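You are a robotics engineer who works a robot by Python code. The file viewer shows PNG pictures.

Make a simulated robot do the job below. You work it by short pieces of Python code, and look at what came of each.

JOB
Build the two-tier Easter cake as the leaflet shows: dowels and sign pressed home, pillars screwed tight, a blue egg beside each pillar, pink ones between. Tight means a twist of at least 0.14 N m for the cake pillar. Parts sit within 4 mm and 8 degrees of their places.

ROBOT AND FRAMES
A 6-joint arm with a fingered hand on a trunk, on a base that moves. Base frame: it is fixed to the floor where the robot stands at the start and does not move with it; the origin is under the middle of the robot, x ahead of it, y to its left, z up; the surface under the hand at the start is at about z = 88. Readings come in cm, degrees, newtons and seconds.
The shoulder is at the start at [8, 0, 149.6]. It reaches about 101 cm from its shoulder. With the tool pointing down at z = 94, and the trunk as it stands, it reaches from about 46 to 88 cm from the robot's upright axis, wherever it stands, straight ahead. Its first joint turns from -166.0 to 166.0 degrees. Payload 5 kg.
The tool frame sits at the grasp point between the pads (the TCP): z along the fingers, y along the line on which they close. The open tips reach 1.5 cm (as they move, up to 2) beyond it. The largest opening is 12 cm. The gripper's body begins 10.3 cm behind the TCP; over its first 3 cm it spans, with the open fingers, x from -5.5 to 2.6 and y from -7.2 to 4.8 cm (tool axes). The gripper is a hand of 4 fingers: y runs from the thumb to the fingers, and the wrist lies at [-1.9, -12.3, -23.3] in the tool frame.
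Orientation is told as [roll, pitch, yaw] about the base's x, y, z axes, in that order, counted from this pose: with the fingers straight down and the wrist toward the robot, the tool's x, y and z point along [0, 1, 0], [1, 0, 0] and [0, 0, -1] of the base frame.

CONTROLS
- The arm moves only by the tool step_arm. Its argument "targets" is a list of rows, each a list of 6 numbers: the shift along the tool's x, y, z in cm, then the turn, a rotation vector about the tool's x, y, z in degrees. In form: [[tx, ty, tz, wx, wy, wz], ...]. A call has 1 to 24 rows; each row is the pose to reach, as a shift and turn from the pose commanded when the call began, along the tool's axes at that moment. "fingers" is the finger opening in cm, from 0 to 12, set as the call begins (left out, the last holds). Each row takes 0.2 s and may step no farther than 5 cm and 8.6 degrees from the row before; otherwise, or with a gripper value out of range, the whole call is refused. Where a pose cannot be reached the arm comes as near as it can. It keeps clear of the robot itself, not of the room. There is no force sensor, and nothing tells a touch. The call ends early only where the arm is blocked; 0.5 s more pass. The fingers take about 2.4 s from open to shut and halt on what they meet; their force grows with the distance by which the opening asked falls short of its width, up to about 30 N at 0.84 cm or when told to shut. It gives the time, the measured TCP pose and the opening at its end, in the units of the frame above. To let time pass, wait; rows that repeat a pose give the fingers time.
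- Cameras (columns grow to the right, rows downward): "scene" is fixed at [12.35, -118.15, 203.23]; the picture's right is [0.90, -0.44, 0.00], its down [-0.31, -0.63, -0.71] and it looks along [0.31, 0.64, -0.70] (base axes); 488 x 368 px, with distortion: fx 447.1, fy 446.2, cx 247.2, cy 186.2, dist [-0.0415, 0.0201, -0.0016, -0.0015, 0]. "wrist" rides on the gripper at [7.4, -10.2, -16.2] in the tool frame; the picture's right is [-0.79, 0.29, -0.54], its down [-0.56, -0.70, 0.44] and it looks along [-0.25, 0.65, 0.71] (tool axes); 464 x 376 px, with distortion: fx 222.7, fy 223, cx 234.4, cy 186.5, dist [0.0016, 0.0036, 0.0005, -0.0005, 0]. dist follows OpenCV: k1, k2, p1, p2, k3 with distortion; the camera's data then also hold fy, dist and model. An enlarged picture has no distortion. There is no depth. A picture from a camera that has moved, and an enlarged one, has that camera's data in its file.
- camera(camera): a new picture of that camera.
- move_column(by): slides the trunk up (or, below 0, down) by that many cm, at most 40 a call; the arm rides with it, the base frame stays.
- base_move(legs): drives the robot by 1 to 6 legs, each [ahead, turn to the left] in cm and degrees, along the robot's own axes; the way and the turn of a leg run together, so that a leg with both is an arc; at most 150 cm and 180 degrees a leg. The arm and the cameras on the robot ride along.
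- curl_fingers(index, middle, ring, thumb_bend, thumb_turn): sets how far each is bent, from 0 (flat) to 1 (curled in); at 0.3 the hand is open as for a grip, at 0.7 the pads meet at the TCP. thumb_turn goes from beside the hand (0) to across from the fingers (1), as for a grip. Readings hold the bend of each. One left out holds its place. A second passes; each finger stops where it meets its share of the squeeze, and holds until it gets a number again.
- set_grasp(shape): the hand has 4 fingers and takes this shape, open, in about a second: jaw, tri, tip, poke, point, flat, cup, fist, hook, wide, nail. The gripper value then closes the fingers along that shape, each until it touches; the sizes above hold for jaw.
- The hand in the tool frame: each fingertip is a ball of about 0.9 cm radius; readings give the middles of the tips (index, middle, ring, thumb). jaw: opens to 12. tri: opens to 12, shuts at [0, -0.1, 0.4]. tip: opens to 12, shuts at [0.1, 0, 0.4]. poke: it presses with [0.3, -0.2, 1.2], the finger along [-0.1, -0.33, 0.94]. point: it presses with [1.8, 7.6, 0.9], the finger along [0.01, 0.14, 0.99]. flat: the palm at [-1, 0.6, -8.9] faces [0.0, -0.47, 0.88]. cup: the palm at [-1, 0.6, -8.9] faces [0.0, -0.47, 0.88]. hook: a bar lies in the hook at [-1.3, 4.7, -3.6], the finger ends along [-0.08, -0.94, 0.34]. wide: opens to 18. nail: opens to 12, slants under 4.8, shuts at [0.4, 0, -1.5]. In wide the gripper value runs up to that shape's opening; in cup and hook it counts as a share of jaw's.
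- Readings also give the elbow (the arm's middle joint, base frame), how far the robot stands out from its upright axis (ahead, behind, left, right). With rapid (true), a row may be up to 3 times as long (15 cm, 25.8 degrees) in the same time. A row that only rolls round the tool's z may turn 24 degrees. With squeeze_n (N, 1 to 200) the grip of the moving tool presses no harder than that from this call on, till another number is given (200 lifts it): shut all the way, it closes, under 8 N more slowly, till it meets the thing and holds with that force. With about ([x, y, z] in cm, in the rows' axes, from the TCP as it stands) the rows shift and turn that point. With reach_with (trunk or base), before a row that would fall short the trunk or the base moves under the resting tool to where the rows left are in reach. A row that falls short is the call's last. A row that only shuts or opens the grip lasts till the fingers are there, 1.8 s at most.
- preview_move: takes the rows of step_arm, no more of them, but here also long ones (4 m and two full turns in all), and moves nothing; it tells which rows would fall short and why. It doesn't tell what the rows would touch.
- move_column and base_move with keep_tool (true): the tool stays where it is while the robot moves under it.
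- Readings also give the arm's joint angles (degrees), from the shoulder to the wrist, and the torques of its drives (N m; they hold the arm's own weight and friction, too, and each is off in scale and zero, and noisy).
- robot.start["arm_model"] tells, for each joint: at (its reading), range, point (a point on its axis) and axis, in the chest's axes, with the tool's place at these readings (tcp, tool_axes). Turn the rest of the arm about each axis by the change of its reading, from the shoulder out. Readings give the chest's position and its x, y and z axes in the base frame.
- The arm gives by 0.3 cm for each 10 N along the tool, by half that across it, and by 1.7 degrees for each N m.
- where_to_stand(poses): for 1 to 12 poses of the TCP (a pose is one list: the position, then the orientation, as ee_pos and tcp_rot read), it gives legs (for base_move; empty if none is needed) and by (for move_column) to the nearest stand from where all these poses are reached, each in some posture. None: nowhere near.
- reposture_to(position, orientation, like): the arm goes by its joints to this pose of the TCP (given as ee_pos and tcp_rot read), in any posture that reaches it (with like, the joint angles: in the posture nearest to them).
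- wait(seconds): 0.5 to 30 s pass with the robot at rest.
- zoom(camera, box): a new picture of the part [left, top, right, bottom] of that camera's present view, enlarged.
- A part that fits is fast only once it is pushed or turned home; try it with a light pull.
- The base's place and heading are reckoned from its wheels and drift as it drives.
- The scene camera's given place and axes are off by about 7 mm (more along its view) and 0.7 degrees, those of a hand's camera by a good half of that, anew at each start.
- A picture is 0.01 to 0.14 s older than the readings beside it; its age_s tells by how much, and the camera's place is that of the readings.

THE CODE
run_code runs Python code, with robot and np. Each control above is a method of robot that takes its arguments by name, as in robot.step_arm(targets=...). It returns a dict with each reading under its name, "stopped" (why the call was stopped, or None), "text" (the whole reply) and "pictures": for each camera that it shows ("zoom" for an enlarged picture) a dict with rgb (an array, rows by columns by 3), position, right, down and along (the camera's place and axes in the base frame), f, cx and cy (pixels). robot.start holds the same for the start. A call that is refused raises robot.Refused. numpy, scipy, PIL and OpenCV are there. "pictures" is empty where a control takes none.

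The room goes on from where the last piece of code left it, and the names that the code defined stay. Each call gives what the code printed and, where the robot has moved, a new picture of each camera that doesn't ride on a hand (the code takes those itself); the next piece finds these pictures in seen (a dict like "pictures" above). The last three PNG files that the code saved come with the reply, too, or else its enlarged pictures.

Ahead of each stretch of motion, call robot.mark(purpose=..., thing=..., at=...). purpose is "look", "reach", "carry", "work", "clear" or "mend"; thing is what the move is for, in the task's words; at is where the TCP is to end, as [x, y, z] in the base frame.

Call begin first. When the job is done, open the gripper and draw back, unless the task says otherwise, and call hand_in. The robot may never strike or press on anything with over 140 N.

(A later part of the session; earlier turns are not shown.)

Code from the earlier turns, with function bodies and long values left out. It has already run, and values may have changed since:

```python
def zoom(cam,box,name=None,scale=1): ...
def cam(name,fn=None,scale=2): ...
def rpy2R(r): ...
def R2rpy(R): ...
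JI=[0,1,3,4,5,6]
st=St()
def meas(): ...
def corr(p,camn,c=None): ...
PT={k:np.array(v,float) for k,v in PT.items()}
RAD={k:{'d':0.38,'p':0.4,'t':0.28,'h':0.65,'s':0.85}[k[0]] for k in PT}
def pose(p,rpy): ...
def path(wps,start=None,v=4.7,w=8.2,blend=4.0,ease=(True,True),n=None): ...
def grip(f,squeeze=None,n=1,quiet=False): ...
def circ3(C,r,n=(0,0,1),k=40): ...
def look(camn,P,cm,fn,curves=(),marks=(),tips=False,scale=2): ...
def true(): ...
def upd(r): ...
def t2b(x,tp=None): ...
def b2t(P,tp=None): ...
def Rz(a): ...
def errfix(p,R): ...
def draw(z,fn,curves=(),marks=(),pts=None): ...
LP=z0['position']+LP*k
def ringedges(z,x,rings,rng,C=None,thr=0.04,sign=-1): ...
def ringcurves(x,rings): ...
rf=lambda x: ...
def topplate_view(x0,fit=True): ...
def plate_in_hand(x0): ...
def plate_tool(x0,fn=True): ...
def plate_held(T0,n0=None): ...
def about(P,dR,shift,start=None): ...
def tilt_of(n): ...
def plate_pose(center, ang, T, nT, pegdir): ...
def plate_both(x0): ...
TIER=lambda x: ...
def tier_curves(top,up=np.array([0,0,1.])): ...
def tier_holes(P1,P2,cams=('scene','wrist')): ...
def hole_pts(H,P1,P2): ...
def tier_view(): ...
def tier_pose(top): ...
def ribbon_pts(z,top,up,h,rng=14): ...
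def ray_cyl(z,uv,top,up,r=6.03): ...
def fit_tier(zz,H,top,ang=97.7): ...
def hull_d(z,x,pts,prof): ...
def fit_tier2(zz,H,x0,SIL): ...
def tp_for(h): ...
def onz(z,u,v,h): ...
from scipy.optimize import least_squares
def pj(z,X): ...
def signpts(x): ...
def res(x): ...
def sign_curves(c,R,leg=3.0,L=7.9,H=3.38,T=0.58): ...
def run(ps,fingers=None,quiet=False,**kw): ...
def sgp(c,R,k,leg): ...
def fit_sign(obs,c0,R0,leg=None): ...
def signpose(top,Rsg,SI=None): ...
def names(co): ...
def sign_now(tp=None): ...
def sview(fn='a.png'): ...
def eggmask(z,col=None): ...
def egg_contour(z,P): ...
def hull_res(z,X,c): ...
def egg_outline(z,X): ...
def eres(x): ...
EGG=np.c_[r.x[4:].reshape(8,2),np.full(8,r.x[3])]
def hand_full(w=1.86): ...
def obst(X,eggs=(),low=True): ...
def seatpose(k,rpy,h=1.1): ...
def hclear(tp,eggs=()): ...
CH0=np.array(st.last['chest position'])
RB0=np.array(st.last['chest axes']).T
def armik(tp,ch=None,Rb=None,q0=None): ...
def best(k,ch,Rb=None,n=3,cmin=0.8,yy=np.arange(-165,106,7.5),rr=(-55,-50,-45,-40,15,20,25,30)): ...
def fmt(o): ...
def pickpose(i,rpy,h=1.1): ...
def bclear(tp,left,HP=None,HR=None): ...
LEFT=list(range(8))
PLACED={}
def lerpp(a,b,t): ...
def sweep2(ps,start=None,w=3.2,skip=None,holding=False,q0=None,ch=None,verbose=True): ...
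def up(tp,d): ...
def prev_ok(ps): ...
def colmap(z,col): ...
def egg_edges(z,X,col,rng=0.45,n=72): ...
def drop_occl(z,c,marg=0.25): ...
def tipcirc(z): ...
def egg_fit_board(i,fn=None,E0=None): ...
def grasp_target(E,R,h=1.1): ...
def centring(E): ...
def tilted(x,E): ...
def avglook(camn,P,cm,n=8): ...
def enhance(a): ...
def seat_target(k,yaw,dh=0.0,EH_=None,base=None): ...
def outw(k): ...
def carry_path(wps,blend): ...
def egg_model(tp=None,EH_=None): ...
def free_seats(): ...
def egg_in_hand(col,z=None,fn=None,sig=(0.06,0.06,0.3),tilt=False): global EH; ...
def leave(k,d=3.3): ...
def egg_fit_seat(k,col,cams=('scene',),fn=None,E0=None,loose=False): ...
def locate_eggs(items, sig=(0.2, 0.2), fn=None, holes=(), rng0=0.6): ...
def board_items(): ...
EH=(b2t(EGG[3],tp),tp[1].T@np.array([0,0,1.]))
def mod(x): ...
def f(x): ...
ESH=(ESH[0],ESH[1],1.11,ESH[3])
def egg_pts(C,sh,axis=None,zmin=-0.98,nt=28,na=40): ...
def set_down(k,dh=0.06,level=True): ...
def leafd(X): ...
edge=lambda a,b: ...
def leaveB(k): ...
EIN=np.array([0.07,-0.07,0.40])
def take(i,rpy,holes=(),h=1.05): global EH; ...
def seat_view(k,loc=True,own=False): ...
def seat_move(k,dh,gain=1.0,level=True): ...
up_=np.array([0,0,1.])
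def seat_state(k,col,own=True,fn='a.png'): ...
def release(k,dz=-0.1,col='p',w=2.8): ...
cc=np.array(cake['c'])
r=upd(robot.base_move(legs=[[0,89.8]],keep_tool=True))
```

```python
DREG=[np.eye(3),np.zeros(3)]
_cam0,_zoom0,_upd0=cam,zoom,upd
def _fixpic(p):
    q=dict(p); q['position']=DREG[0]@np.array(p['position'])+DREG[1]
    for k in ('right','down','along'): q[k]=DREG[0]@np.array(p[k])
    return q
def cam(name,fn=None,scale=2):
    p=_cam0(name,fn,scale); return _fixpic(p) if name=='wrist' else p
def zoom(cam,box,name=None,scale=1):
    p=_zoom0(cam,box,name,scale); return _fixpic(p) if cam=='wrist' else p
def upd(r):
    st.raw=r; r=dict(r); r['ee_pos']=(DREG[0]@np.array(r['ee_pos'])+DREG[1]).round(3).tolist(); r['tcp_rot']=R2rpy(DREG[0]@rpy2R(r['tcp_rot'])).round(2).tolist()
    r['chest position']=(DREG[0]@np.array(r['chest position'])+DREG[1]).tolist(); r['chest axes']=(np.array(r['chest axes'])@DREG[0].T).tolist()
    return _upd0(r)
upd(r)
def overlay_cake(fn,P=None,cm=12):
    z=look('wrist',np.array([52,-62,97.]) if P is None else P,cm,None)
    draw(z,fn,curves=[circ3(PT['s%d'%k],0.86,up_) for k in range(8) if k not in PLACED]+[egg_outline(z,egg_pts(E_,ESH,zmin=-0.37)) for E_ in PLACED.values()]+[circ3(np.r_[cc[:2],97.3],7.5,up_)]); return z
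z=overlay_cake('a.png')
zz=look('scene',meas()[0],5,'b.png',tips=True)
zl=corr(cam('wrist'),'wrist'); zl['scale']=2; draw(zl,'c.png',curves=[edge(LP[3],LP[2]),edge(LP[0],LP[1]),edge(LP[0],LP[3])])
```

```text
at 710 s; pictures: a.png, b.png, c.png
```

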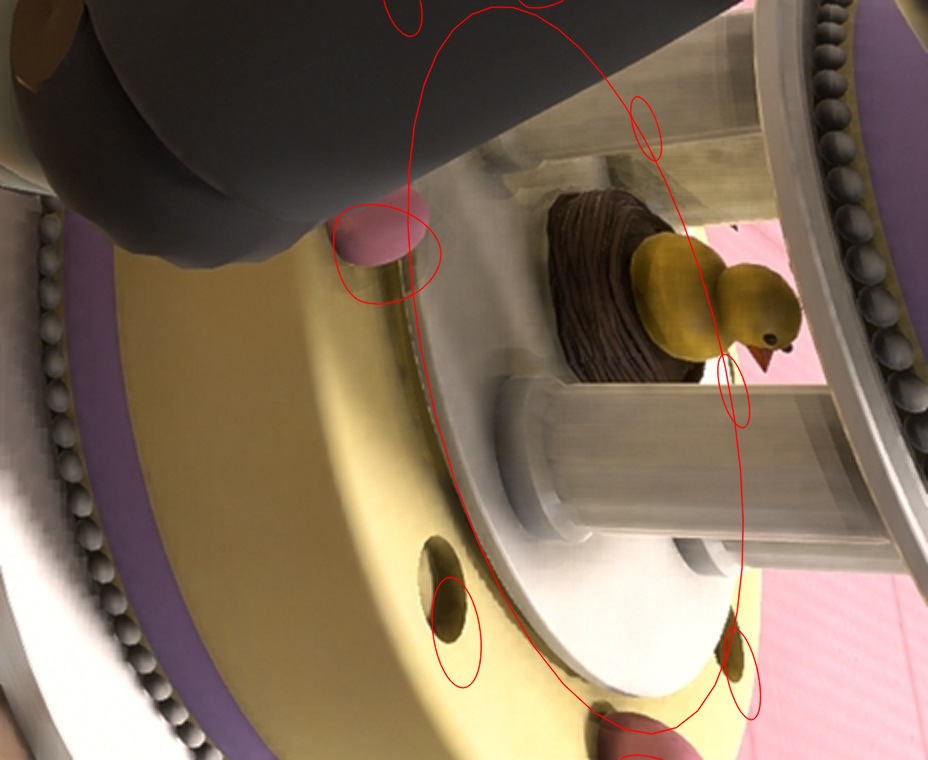

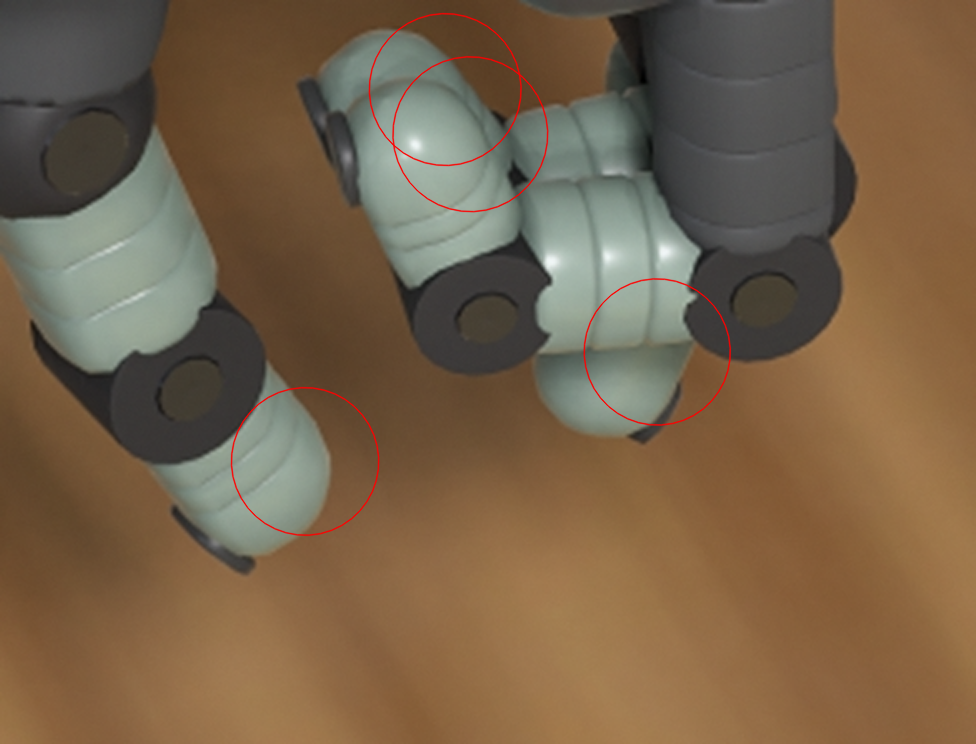

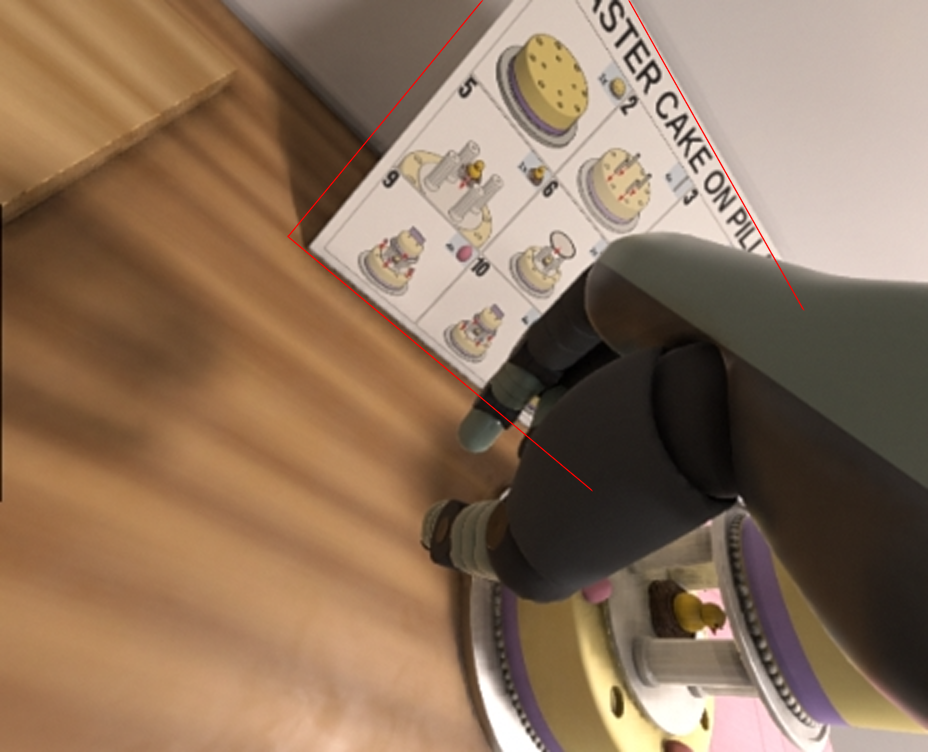

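```python
pm,Rm=meas(); F=np.array(st.last['fingertips'])
def fD(x):
    Rd=Rz(x[2]); T_=lambda P:Rd@(P-pm)+pm+np.r_[x[:2],0]; Ti=lambda P:Rd.T@(P-pm-np.r_[x[:2],0])+pm
    return np.r_[(pj(z,Ti(PT['s7']))[0]-[442,589])/60/0.05,(pj(z,Ti(PT['s5']))[0]-[732,641])/50/0.12,(pj(zz,T_(t2b(F[3],(pm,Rm))))[0]-[258,481])/82/0.1,(pj(zz,T_(t2b(F[0],(pm,Rm))))[0]-[612,363])/82/0.12,x[2]/1.0]
rr=least_squares(fD,[0,0,0.]); print(rr.x.round(2),rr.fun.round(1))
def regist(P,dxy,dth):
    global CH0,RB0
    Rd=Rz(dth); t=P+np.r_[dxy,0]-Rd@P
    DREG[1]=Rd@DREG[1]+t; DREG[0]=Rd@DREG[0]; st.cmd=(Rd@st.cmd[0]+t,Rd@st.cmd[1]); upd(st.raw)
    CH0=np.array(st.last['chest position']); RB0=np.array(st.last['chest axes']).T; print('chest',CH0.round(2),'heading',np.degrees(np.arctan2(RB0[1,0],RB0[0,0])).round(2))
regist(pm,rr.x[:2],rr.x[2])
z=overlay_cake('a.png')
pk=pickpose(1,[20,-3,7])
ps=path([pose([52,-10,101],[8,-3,2]),up(pk,[0.5,-3,5.5]),up(pk,[0,0,2.8])],blend=[8,2])
o,q=sweep2(ps,w=2.8,skip=1); print(o[:,3].round(0)); prev_ok(ps); prev_ok([pk])
```

```text
[-0.7  -0.22  0.2 ] [ 2.2  0.2  0.2 -0.1  0.4  1.4  0.2  1.8  0.2]
chest [ -0.45 -50.47 149.75] heading -1.62
rows 14 cake 4.7@13 board 3.5@12 ikerr 0.01 margin 24@1 arm 18.3 maxdq 12 elbow z 109 q [-65.  41.  43. -30. -50.  75.]
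[24. 24. 25. 26. 27. 30. 32. 36. 40. 44. 49. 55. 49. 41.]
every row is in reach
every row is in reach
at 710 s; pictures: scene, a.png
```

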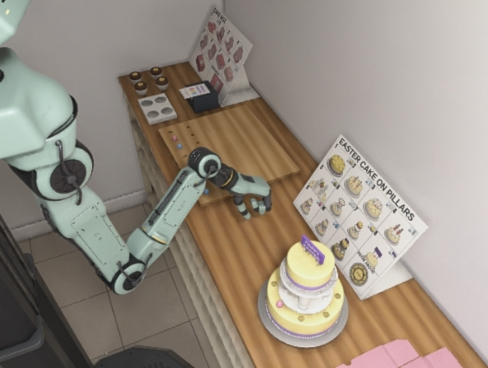

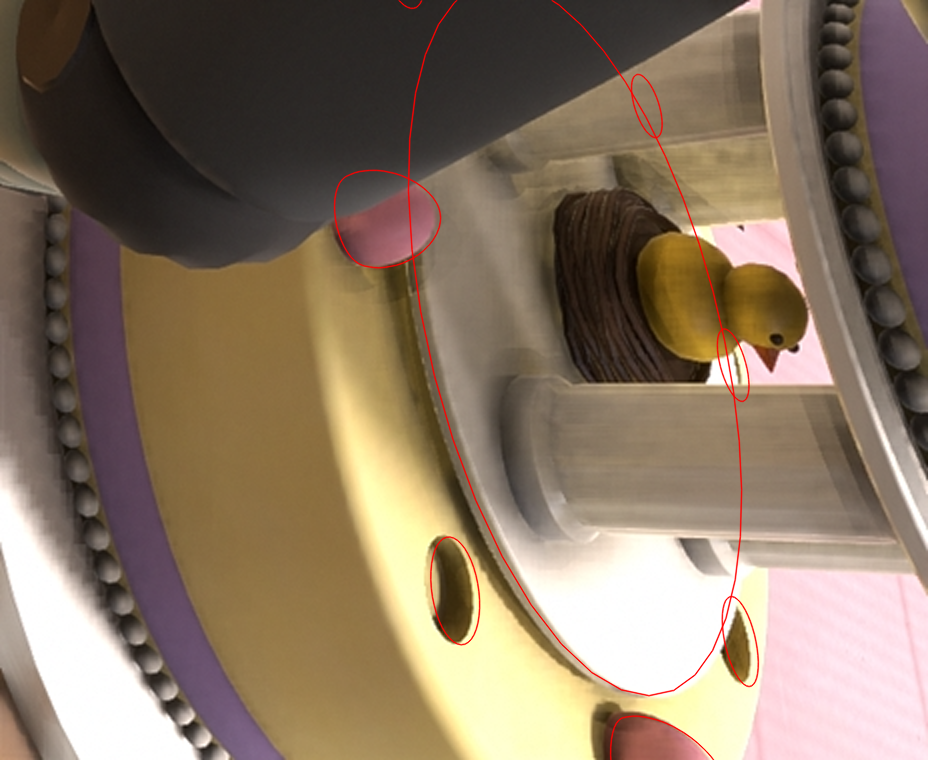

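```python
robot.mark(purpose='reach',thing='pink egg',at=pk[0].round(1).tolist())
run(ps+[ps[-1]],fingers=3.1)
def overlay_board(fn,P,cm=10):
    z=look('wrist',P,cm,None)
    draw(z,fn,curves=[circ3(PT[k],0.62,up_) for k in ('e1','e2','e3','e4')]+[egg_outline(z,egg_pts(EGG[j],ESH,zmin=-0.48)) for j in LEFT]+[circ3(np.r_[EGG[j,:2],89.85],0.95,up_) for j in range(8) if j not in LEFT]); return z
z=overlay_board('a.png',np.array([51,19,90.]))
zz=look('scene',EGG[1]+[0,0,2],5,'b.png',tips=True)
```

```text
t 713.2 pos [48.211, 17.154, 93.92] rot [19.9, -2.9, 6.8] w 2.97 | err [ 0.07  0.   -0.19] [-0.11  0.09 -0.21]
   tips [[0.02, 2.42, 0.43], [-1.06, -0.37, -5.51], [-3.3, -0.79, -6.63], [0.01, -2.6, 0.35]] q [-64.9, 41.7, 0.0, 42.6, -30.1, -49.5, 75.3] tau [-0.55, 28.07, 1.94, 9.48, -0.61, 0.98, 0.16]
at 713 s; pictures: scene, a.png, b.png
```

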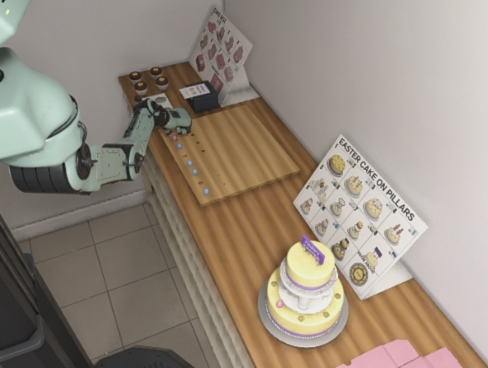

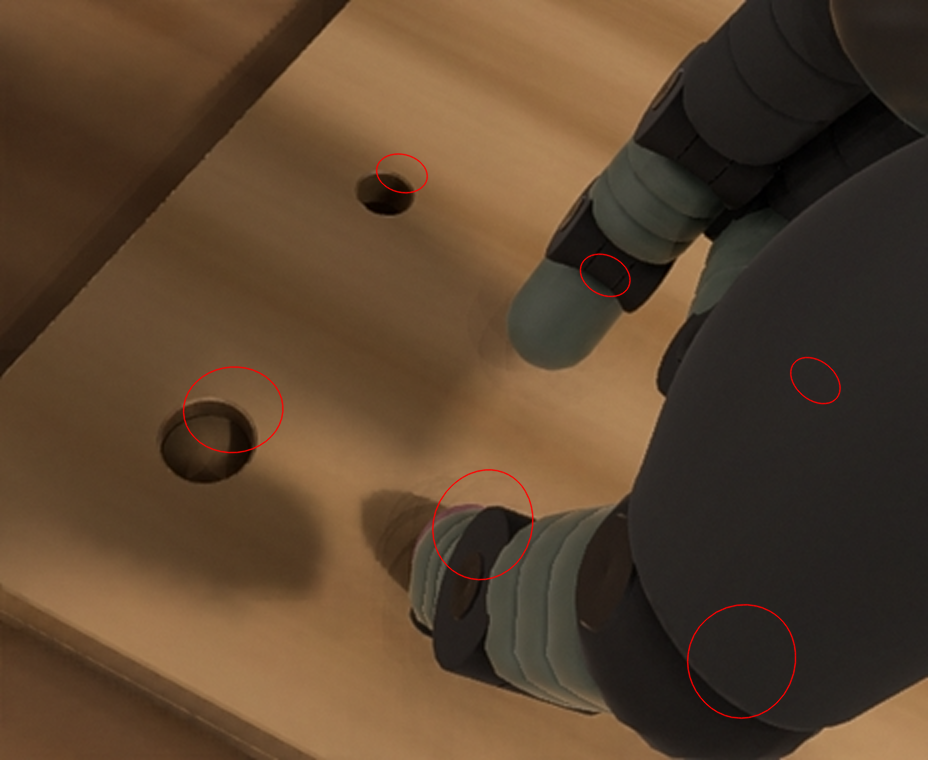

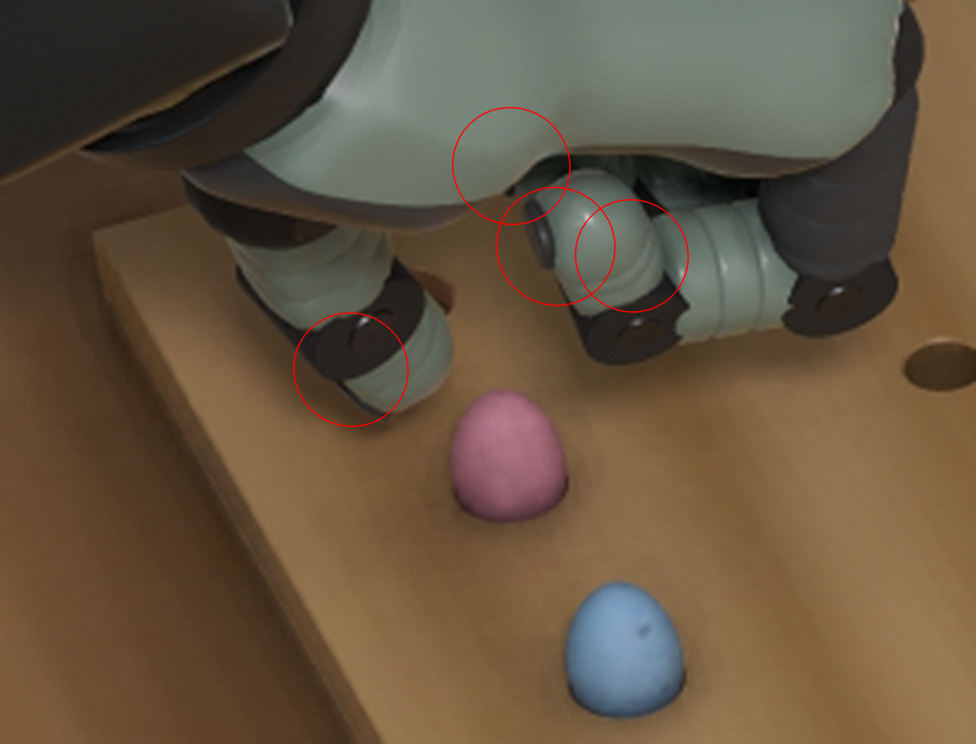

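```python
for j in range(8): PT['h%d'%j]=np.r_[EGG[j,:2],89.85]; RAD['h%d'%j]=0.93
anchor=np.array([54.1,-41.0,103]); pm,Rm=meas(); F=np.array(st.last['fingertips'])
def fD(x):
    Rd=Rz(x[2]); T_=lambda P:Rd@(P-anchor)+anchor+np.r_[x[:2],0]; Ti=lambda P:Rd.T@(P-anchor-np.r_[x[:2],0])+anchor
    return np.r_[(pj(z,Ti(PT['e1']))[0]-[385,193])/40/0.05,(pj(z,Ti(PT['h0']))[0]-[207,440])/52/0.05,(pj(zz,T_(t2b(F[3],(pm,Rm))))[0]-[398,356])/63/0.1,x[:2]/0.12]
rr=least_squares(fD,[0,0,0.]); print(rr.x.round(2),rr.fun.round(1))
regist(anchor,rr.x[:2],rr.x[2])
c=locate_eggs([],holes=('e1','h0')); z=overlay_board('a.png',np.array([51,19,90.])); d=centring(EGG[1])
zz=look('scene',EGG[1]+[0,0,2],5,'b.png',tips=True)
```

```text
[ 0.05 -0.06 -0.7 ] [-1.1 -0.2  1.2  0.4 -0.5 -0.1  0.4 -0.5]
chest [ -0.5  -49.87 149.75] heading -2.34
eggs [] ['e1', 'h0'] c [ 0.02  0.01 -0.03  0.09 -0.09 -0.14]
true-meas [-0.03  0.12  0.04] true-cmd [ 0.04  0.12 -0.15] [-0.07  0.03 -0.07]
pinch middle - egg: along 0.79 across -0.02; balls over board 3.84 3.65
at 713 s; pictures: a.png, b.png
```

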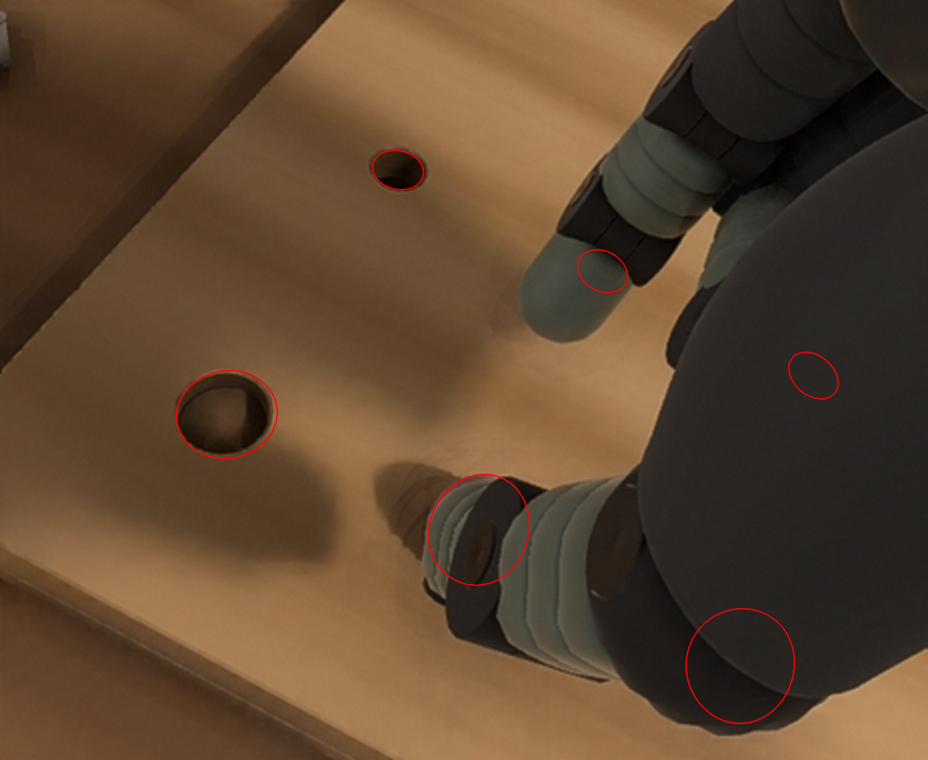

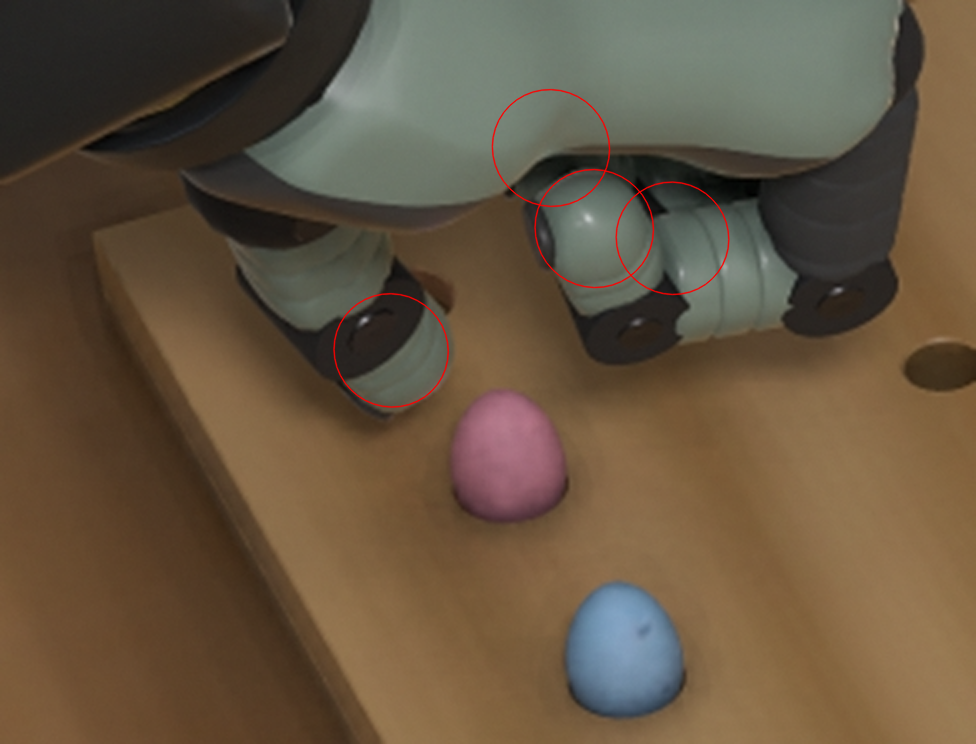

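```python
def descend(i,rpy,holes=(),h=1.08):
    tg=errfix(*grasp_target(EGG[i],rpy2R(rpy),h=h))
    lat=np.linalg.norm((tg[0]-st.cmd[0])[:2])
    ps=path(([up(tg,[0,0,1.9])] if lat>0.3 else [])+[tg],v=1.5,blend=0.4); run(ps+[tg],quiet=True)
    locate_eggs(board_items(),rng0=0.45,holes=holes); centring(EGG[i]); d=t2b(EIN,true())-EGG[i]; print('d',d.round(2))
    zz=look('scene',EGG[i]+[0,0,1],4,'b.png',tips=True)
    z=look('wrist',EGG[i]+[0,0,0.5],3,None); draw(z,'a.png',curves=[egg_outline(z,egg_pts(EGG[i],ESH,zmin=-0.48))]+tipcirc(z)); return d
def close_on(i,d,holes=(),h=1.12):
    global EH
    dz=min(0.1,max(-0.2,(h-0.48)-d[2]))
    if np.hypot(d[0],d[1])>0.13: run([up(st.cmd,[-0.8*d[0],-0.8*d[1],dz])],quiet=True); grip(0.8,6,n=3)
    else: run([up(st.cmd,[-0.5*d[0],-0.5*d[1],dz])]*3,fingers=0.8,squeeze_n=6)
    LEFT.remove(i); locate_eggs(board_items(),rng0=0.45,holes=holes)
    tp=true(); EH=(b2t(EGG[i],tp),tp[1].T@np.array([0,0,1.])); print('EH',EH[0].round(2))
    zz=look('scene',EGG[i]+[0,0,1],4,None); draw(zz,'b.png',curves=[egg_outline(zz,egg_pts(EGG[i],ESH,zmin=-0.48))])
    z=look('wrist',EGG[i]+[0,0,0.5],3,None); draw(z,'a.png',curves=[egg_outline(z,egg_pts(EGG[i],ESH,zmin=-0.48))])
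d=descend(1,[20,-3,7],holes=('e1','h0'))
```

```text
eggs [(32, 0.016), (22, 0.005)] ['e1', 'h0'] c [-0.09 -0.05 -0.17  0.06 -0.09 -0.14]
true-meas [-0.04  0.   -0.01] true-cmd [0.04 0.05 0.14] [-0.09  0.11  0.04]
pinch middle - egg: along 0.01 across -0.10; balls over board 1.44 1.21
d [-0.01 -0.07  0.88]
at 714 s; pictures: scene, b.png, a.png
```

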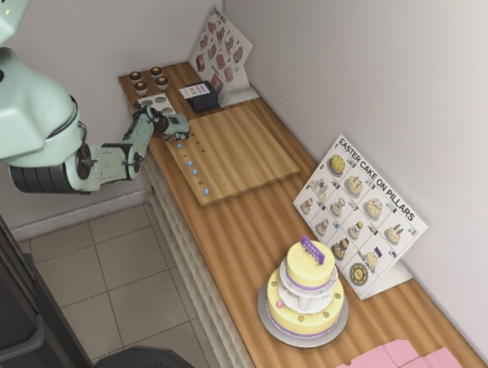

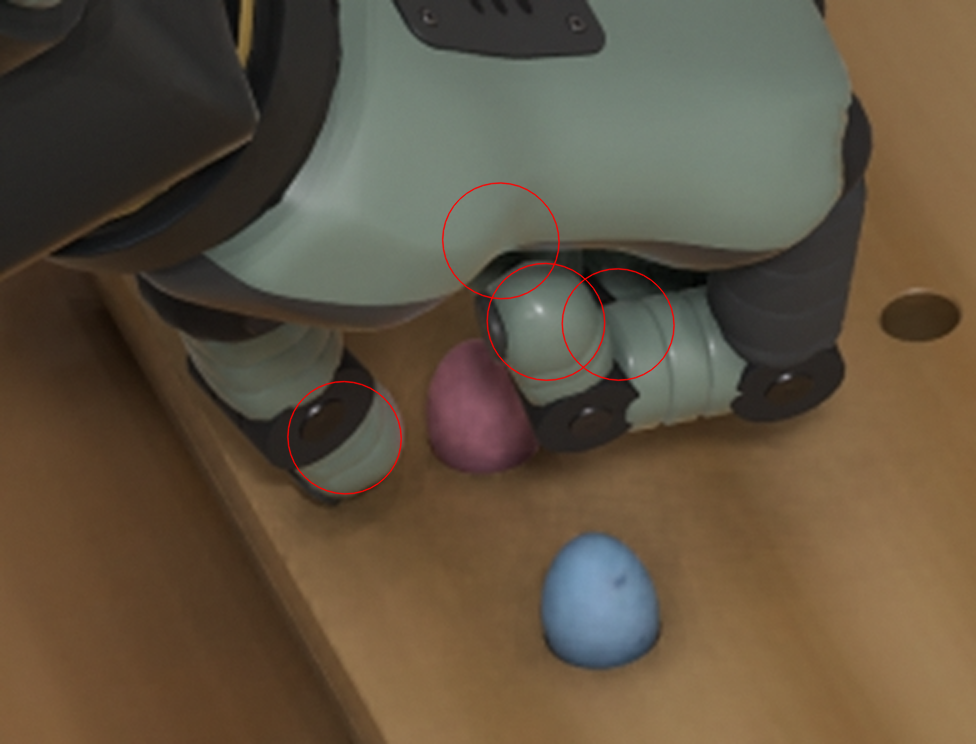

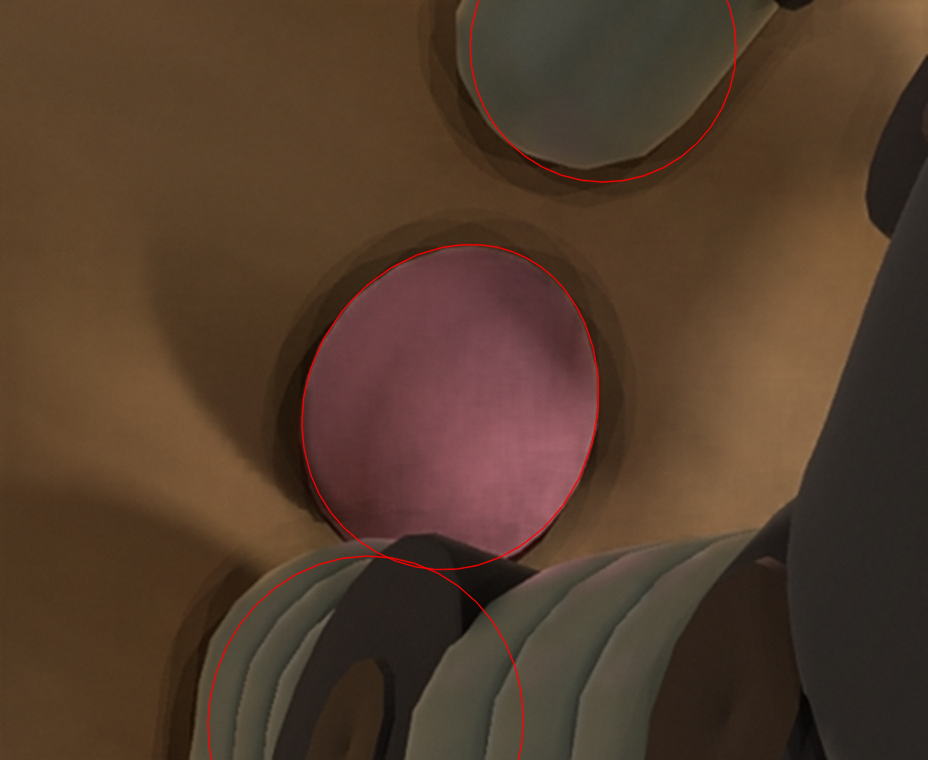

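```python
close_on(1,d,holes=('e1','h0'),h=1.18)
sp=seat_target(4,5,0,base=(20,-3)); print(sp[0],R2rpy(sp[1]))
OC=np.array([0.1,0.05,0.0])
for xm in (54,57):
  for xf in (41,43):
    ps=carry_path([up(st.cmd,[0.5,-2,6.5]),pose([xm,-25,101.5],[18,-3,-5]),pose([xf+4,-50,102],[20,-3,-50]),pose([xf,-67,102],[20,-3,-55]),pose([47.5,-78,102],[20,-3,-25]),up(sp,outw(4)*2.8+[-2,0,3]),up(sp,np.array([0,0,1.25])-OC)],[3,8,6,6,5,2])
    o,q=sweep2(ps,w=1.5,holding=True); print(o[:,3].round(0),o[:,0].round(1)); prev_ok(ps)
```

```text
t 715.1 pos [48.278, 17.245, 91.38] rot [20.1, -2.8, 7.0] w 1.29 | err [0.18 0.18 0.13] [ 0.    0.24 -0.06]
   tips [[0.17, 1.35, 0.48], [-1.1, -0.53, -5.86], [-3.22, -0.88, -6.82], [0.1, -1.6, 0.26]] q [-65.2, 42.1, 0.0, 37.3, -31.9, -45.2, 78.0] tau [-1.14, 24.21, 2.37, 7.87, -0.59, 0.36, 0.13]
eggs [(24, 0.005)] ['e1', 'h0'] c [-0.01  0.06 -0.16  0.04 -0.06 -0.09]
true-meas [-0.2  -0.1   0.07] true-cmd [-0.02  0.08  0.2 ] [-0.04  0.18  0.07]
EH [-0.19 -0.05  1.12]
[ 57.86231111 -75.984386    98.47692363] [20.04895262 -2.8481586   4.99750279]
rows 30 cake 2.0@29 board 1.5@0 ikerr 0.02 margin 8@19 arm 11.1 maxdq 16 elbow z 109 q [ 42.  23.  85.  41. -91. -36.]
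[37. 39. 55. 53. 49. 46. 44. 42. 41. 37. 33. 28. 24. 20. 16. 13. 11.  9.
  8.  8.  9. 12. 19. 26. 27. 25. 23. 21. 22. 24.] [ 2.1  2.8  4.6  7.8  8.9  9.3  9.7 10.1 10.6 11.  11.4 13.3 13.6 13.8
 13.9 11.6  9.9  7.1  5.   4.1  4.   3.6  3.8  4.4  4.5  4.3  3.8  3.6
  3.   2. ]
would fall short: row 9, 10, 11, 12, 13, 14, 15 (row 9: the arm would meet the robot's body; short by 6.9 cm and 9.0 degrees; another posture of the arm reaches the last pose; with reach_with the robot looks for a place from which the rows are in reach)
rows 30 cake 2.0@29 board 1.5@0 ikerr 0.02 margin 10@19 arm 11.1 maxdq 16 elbow z 109 q [ 42.  23.  85.  41. -91. -36.]
[37. 39. 55. 53. 49. 46. 44. 42. 41. 37. 33. 29. 25. 21. 18. 15. 13. 11.
 10. 10. 10. 14. 20. 26. 28. 25. 23. 21. 22. 24.] [ 2.1  2.8  4.6  7.8  8.9  9.3  9.7 10.1 10.6 11.  11.4 13.3 13.6 13.8
 13.7 10.9  9.   5.9  3.3  2.2  2.   2.5  3.1  3.8  4.2  4.2  3.8  3.6
  3.   2. ]
would fall short: row 9, 10, 11, 12, 13 (row 9: the arm would meet the robot's body; short by 2.4 cm and 3.0 degrees; another posture of the arm reaches the last pose; with reach_with the robot looks for a place from which the rows are in reach)
rows 30 cake 2.0@29 board 1.5@0 ikerr 0.02 margin 8@19 arm 11.1 maxdq 16 elbow z 109 q [ 42.  23.  85.  41. -91. -36.]
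[37. 39. 55. 53. 49. 47. 45. 43. 42. 40. 36. 32. 27. 22. 18. 15. 12.  9.
  8.  8.  8. 12. 18. 25. 28. 25. 23. 21. 22. 24.] [ 2.1  2.8  4.6  7.8  8.9  9.3  9.7 10.2 10.6 11.  11.4 13.3 13.6 13.8
 13.7 11.3  9.9  7.3  5.1  4.1  4.   3.6  3.7  4.4  4.5  4.3  3.8  3.6
  3.   2. ]
would fall short: row 9, 10, 11, 12, 13, 14 (row 9: the arm would meet the robot's body; short by 5.2 cm and 7.0 degrees; another posture of the arm reaches the last pose; with reach_with the robot looks for a place from which the rows are in reach)
rows 30 cake 2.0@29 board 1.5@0 ikerr 0.02 margin 10@19 arm 11.1 maxdq 16 elbow z 109 q [ 42.  23.  85.  41. -91. -36.]
[37. 39. 55. 53. 50. 47. 45. 43. 42. 40. 37. 33. 28. 24. 20. 16. 14. 11.
 10. 10. 10. 14. 19. 26. 28. 25. 23. 21. 22. 24.] [ 2.1  2.8  4.6  7.8  8.9  9.3  9.7 10.1 10.6 11.  11.4 13.3 13.6 13.8
 13.5 10.7  8.9  6.1  3.5  2.2  2.   2.4  3.   3.7  4.2  4.3  3.8  3.6
  3.   2. ]
would fall short: row 9, 10, 11, 12, 13 (row 9: the arm would meet the robot's body; short by 1.1 cm and 2.0 degrees; another posture of the arm reaches the last pose; with reach_with the robot looks for a place from which the rows are in reach)
at 715 s; pictures: scene, b.png, a.png
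```

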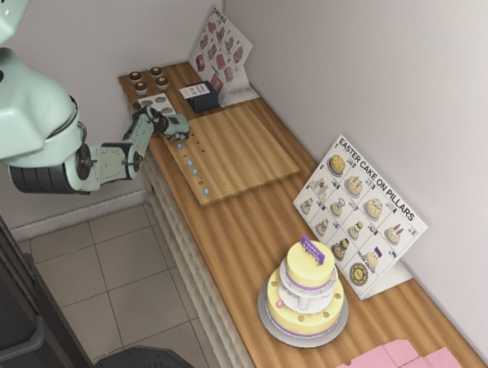

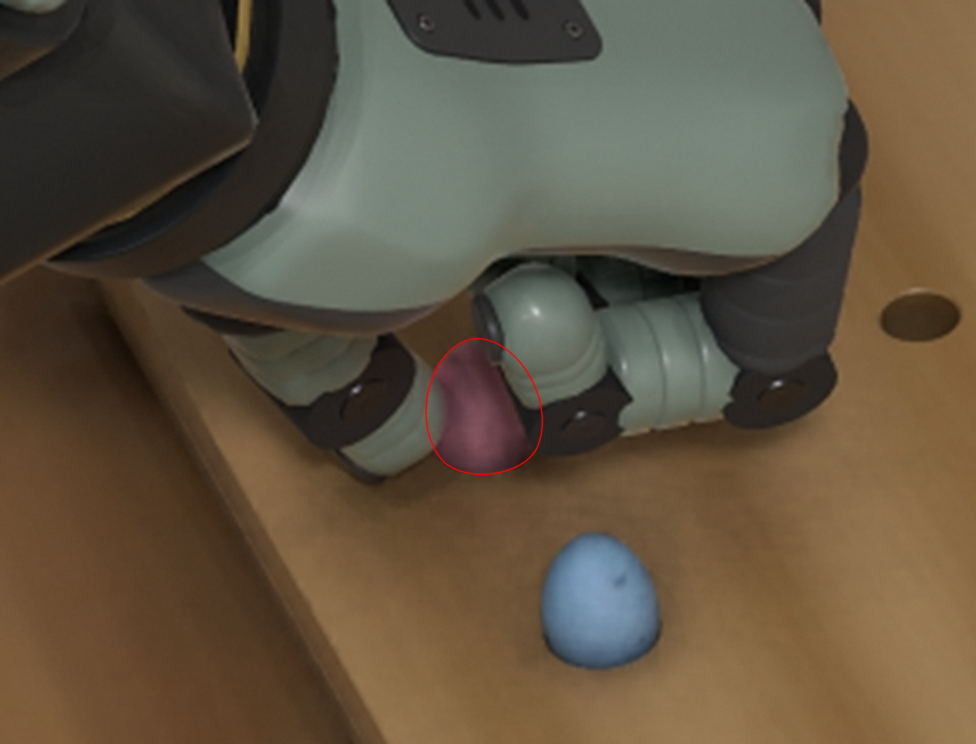

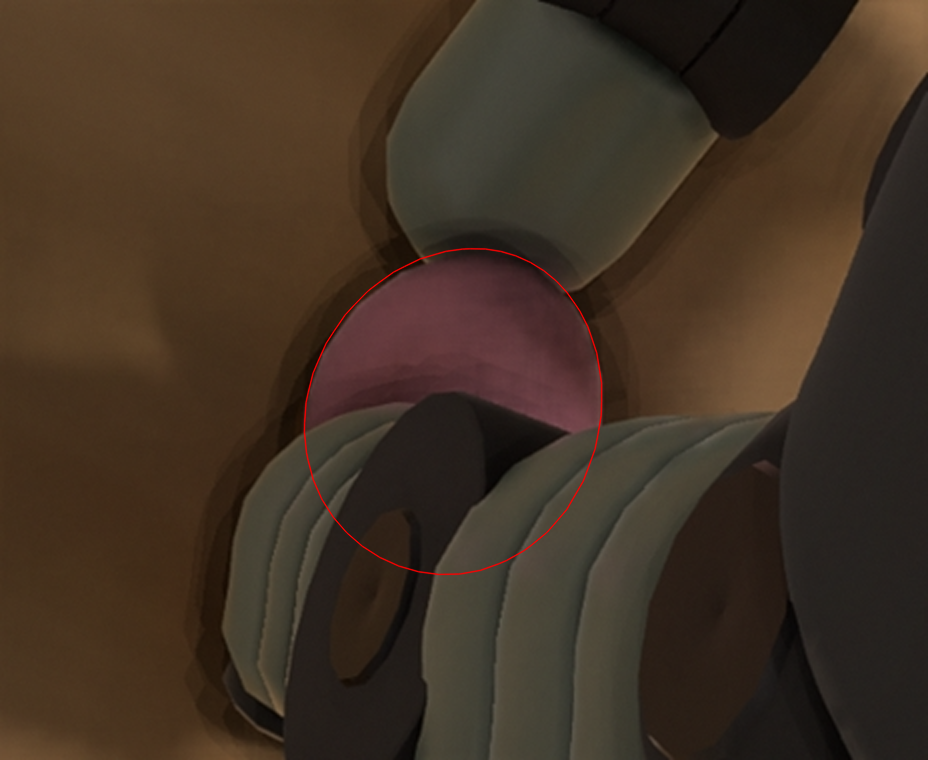

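```python
def qs_of(ps,q0=None):
    q=np.array(st.last['joint angles'])[JI] if q0 is None else q0; out=[]
    for tp in ps:
        q,e,m,ac,W=armik(tp,q0=q); out.append(np.r_[q,(W[2]-CH0)@RB0])
    return np.array(out)
print(qs_of(ps)[13:28].round(0))
def front(ro,ya,x1,z1):
    return [pose([50,-48,z1],[ro+3,-3,ya+15]),pose([x1,-65,z1],[ro,-3,ya]),pose([48,-78.5,102.5],[15,-3,-35])]
for ro,ya,x1,z1 in [(12,-70,43.5,103),(8,-75,43.5,103),(5,-80,43,103),(12,-80,44,104)]:
    ps=carry_path([up(st.cmd,[0.5,-2,6.5]),pose([54,-22,102],[16,-3,-20])]+front(ro,ya,x1,z1)+[up(sp,outw(4)*2.8+[-2,0,3]),up(sp,np.array([0,0,1.25])-OC)],[3,8,6,6,5,2])
    o,q=sweep2(ps,w=1.5,holding=True); print(o[15:,0].round(1),'q2 min',qs_of(ps)[:,1].min().round(1)); prev_ok(ps)
```

```text
[[-25.  -4. 123. -15. -78.  47.   9.   1. -41.]
 [-23.  -8. 127. -18. -80.  51.   7.  -1. -41.]
 [-20. -11. 131. -21. -81.  55.   4.  -1. -41.]
 [-16. -14. 133. -23. -81.  59.   2.  -2. -40.]
 [-10. -17. 136. -23. -80.  58.  -0.  -1. -40.]
 [ -1. -19. 137. -19. -78.  53.  -2.  -0. -40.]
 [ 10. -20. 137. -12. -75.  45.  -2.   2. -40.]
 [ 22. -19. 137.  -4. -74.  35.  -1.   3. -40.]
 [ 34. -14. 133.   8. -76.  19.   3.   3. -40.]
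 [ 42.  -8. 128.  19. -80.   5.   7.   1. -41.]
 [ 47.  -1. 121.  27. -84.  -5.  10.  -2. -41.]
 [ 49.   5. 114.  32. -87. -13.  13.  -5. -40.]
 [ 49.  10. 107.  36. -90. -20.  15.  -8. -39.]
 [ 48.  15.  99.  39. -92. -26.  18. -11. -38.]
 [ 46.  21.  91.  41. -94. -32.  20. -13. -37.]]
rows 31 cake 1.8@19 board 1.5@0 ikerr 0.02 margin 11@19 arm 11.1 maxdq 16 elbow z 109 q [ 42.  23.  85.  41. -91. -36.]
[10.9  7.3  4.   2.1  1.8  2.   2.5  3.   3.8  4.5  4.7  4.3  3.9  3.7
  3.   2. ] q2 min -12.1
every row is in reach
rows 32 cake 2.0@31 board 1.5@0 ikerr 0.02 margin 13@20 arm 11.1 maxdq 16 elbow z 109 q [ 42.  23.  85.  41. -91. -36.]
[12.1  8.2  4.7  2.5  2.   2.   2.5  2.9  3.4  4.2  4.6  4.7  4.3  3.9
  3.7  3.   2. ] q2 min -9.2
every row is in reach
rows 32 cake 2.0@31 board 1.5@0 ikerr 0.02 margin 8@17 arm 11.1 maxdq 16 elbow z 109 q [ 42.  23.  85.  41. -91. -36.]
[11.1  7.   4.   2.5  2.3  2.7  3.1  3.4  3.7  4.3  4.7  4.7  4.3  3.9
  3.7  3.   2. ] q2 min -7.6
every row is in reach
rows 32 cake 2.0@31 board 1.5@0 ikerr 0.02 margin 12@20 arm 11.1 maxdq 16 elbow z 109 q [ 42.  23.  85.  41. -91. -36.]
[11.4  7.4  4.4  2.7  2.3  2.3  2.5  2.8  3.4  4.1  4.6  4.7  4.3  3.9
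  3.7  3.   2. ] q2 min -9.2
every row is in reach
at 715 s; pictures: scene
```

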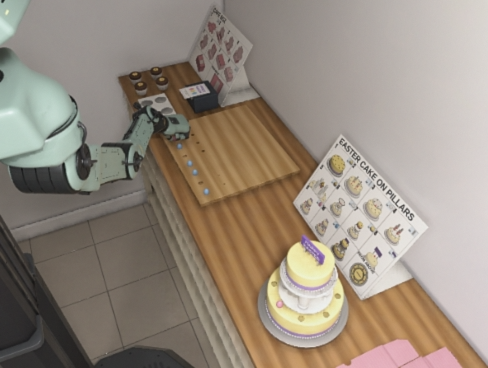

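```python
ps=carry_path([up(st.cmd,[0.5,-2,6.5]),pose([54,-22,102],[16,-3,-20])]+front(10,-72,42.8,103)+[up(sp,outw(4)*2.8+[-2,0,3]),up(sp,np.array([0,0,1.3])-OC)],[3,8,6,6,5,2])
o,q=sweep2(ps,w=1.5,holding=True); print(o[15:,0].round(1),'q2 min',qs_of(ps)[:,1].min().round(1)); assert prev_ok(ps) and qs_of(ps)[:,1].min()>-12.5
robot.mark(purpose='carry',thing='pink egg',at=sp[0].round(1).tolist())
run(ps+[ps[-1]])
z=overlay_cake('c.png',np.array([54,-73,97.]),10)
Z=seat_view(4)
```

```text
rows 31 cake 2.0@30 board 1.5@0 ikerr 0.02 margin 12@19 arm 11.1 maxdq 16 elbow z 109 q [ 42.  23.  85.  41. -91. -36.]
[10.7  6.8  3.8  2.4  2.2  2.6  3.1  3.4  4.   4.6  4.7  4.3  3.9  3.7
  3.   2. ] q2 min -11.5
every row is in reach
t 723.9 pos [57.669, -75.88, 99.8] rot [19.9, -2.7, 4.7] w 1.14 | err [-0.09  0.15  0.02] [-0.16  0.14 -0.3 ]
   tips [[0.17, 1.35, 0.48], [-1.26, -0.36, -6.33], [-3.29, -0.72, -7.29], [0.16, -1.51, 0.32]] q [41.7, 22.2, 0.0, 86.0, 41.1, -91.3, -35.1] tau [-0.82, 20.21, 2.26, 9.2, 1.42, 0.55, 0.25]
pnp [-0.03 -0.23  0.08  0.06 -0.    0.02] {'s5': 0.1}
true-meas [0.29 0.26 0.02] true-cmd [0.2  0.41 0.04] [-0.12  0.14 -0.32]
egg - seat [0.09 0.36 1.45] axis [0.1 0.1]
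at 724 s; pictures: scene, c.png, a.png, b.png
```

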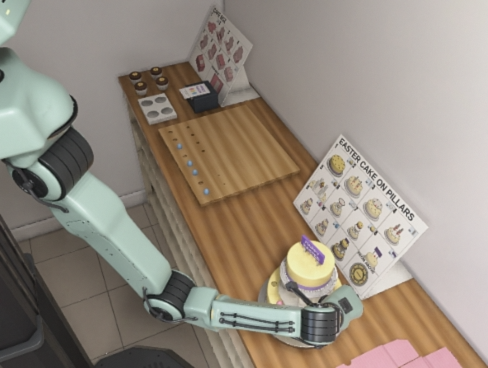

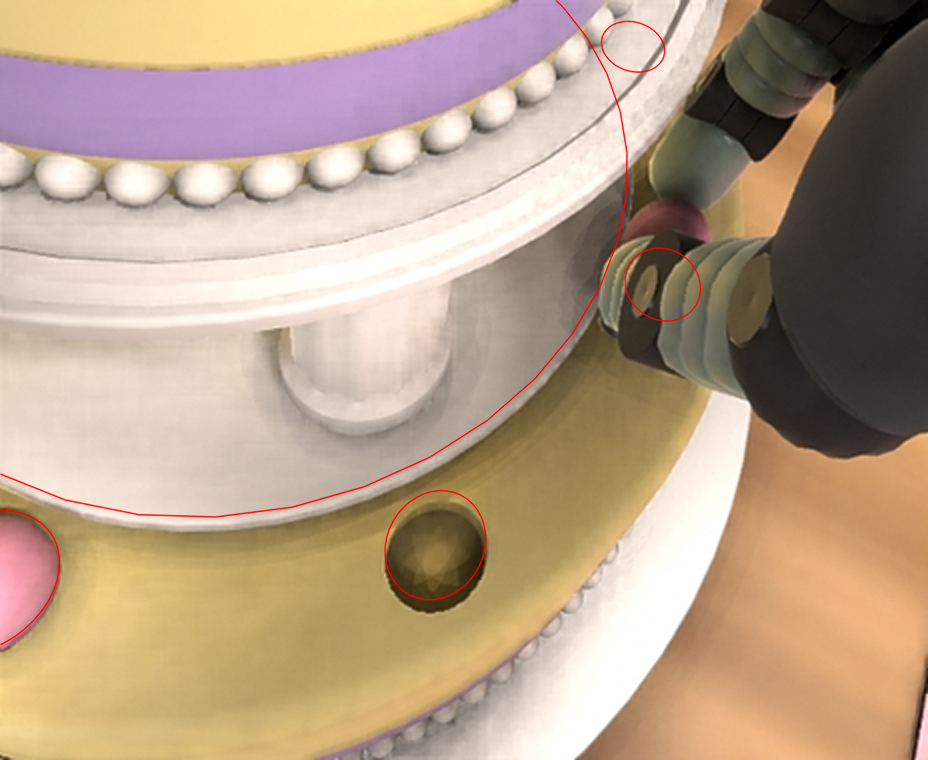

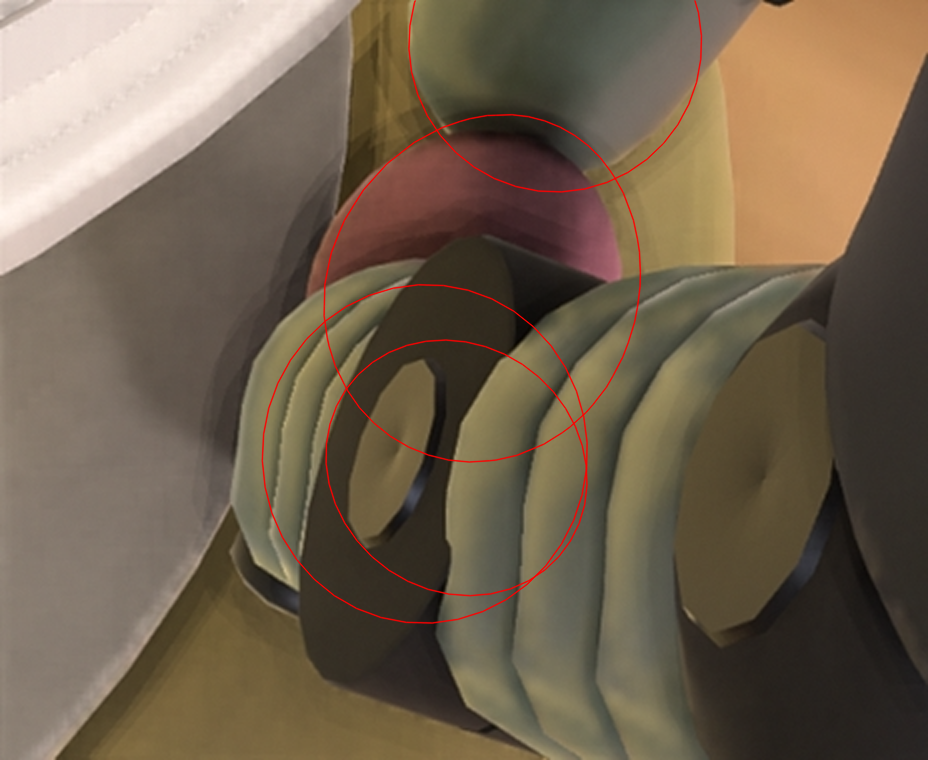

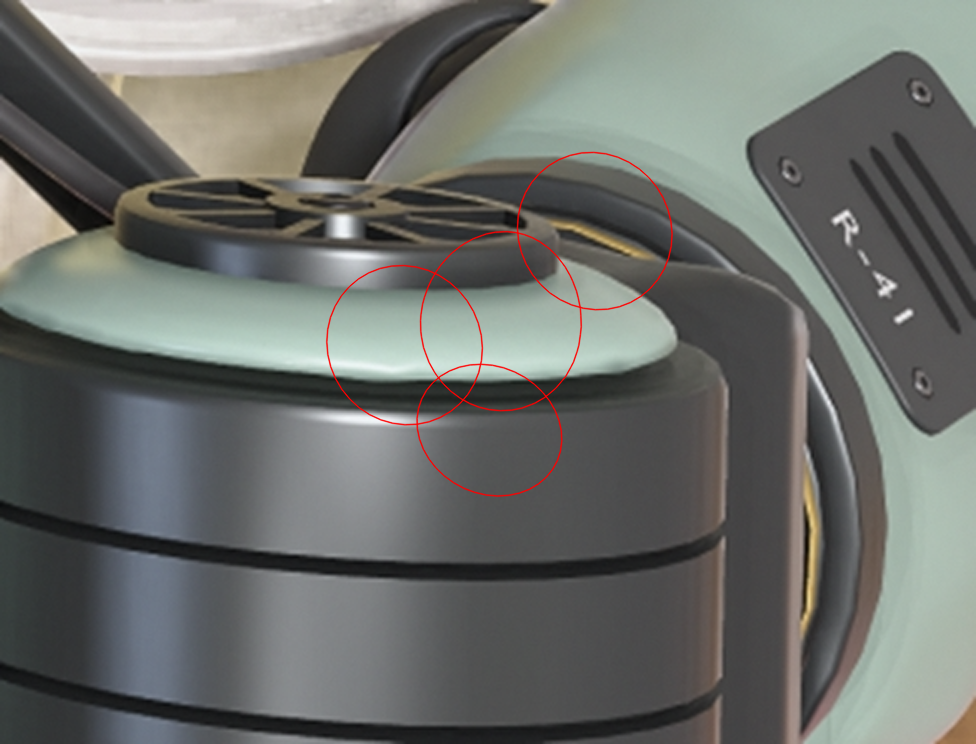

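```python
def cake_items(): return [(PLACED[k],'p' if k%2==0 else 'b',-0.37) for k in PLACED]
def seat_state(k,col,holes,fn='a.png',tilt=True,items=None,sig=(0.1,0.1,0.3)):
    locate_eggs([it for it,kk in zip(cake_items(),PLACED) if items is None or kk in items],holes=holes,rng0=0.5,sig=(0.25,0.15))
    Ec,Ea=egg_model(); S_=PT['s%d'%k]; z=look('wrist',(Ec+S_)/2,3,None)
    egg_in_hand(col,z,sig=sig,tilt=tilt); Ec,Ea=egg_model()
    print('egg-seat',(Ec-S_-[0,0,0.37]).round(2),'tilt',np.degrees(Ea[:2]).round(1),'foot',(Ec-0.98*Ea-S_).round(2),'tips',np.array(st.last['fingertips'])[[0,3]].tolist())
    draw(z,fn,curves=[egg_outline(z,egg_pts(Ec,ESH,axis=Ea)),circ3(S_,0.86,up_),circ3(np.r_[cc[:2],97.3],7.5,up_)]); return z
z=seat_state(4,'p',('s5',),tilt=False,items=(6,),sig=(0.06,0.06,0.3))
z=overlay_cake('c.png',np.array([54,-73,97.]),10)
```

```text
eggs [(40, 0.01)] ['s5'] c [-0.01 -0.11  0.    0.03 -0.02 -0.02]
true-meas [ 0.16  0.19 -0.01] true-cmd [0.07 0.34 0.02] [-0.15  0.18 -0.29]
in hand: shift along -0.01 across 0.06 up -0.19 tilt -0.0 -0.0 pts 34 res 0.005
egg-seat [-0.06  0.35  1.25] tilt [0.2 0.1] foot [-0.06  0.35  0.64] tips [[0.17, 1.35, 0.48], [0.16, -1.51, 0.32]]
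at 724 s; pictures: a.png, c.png
```

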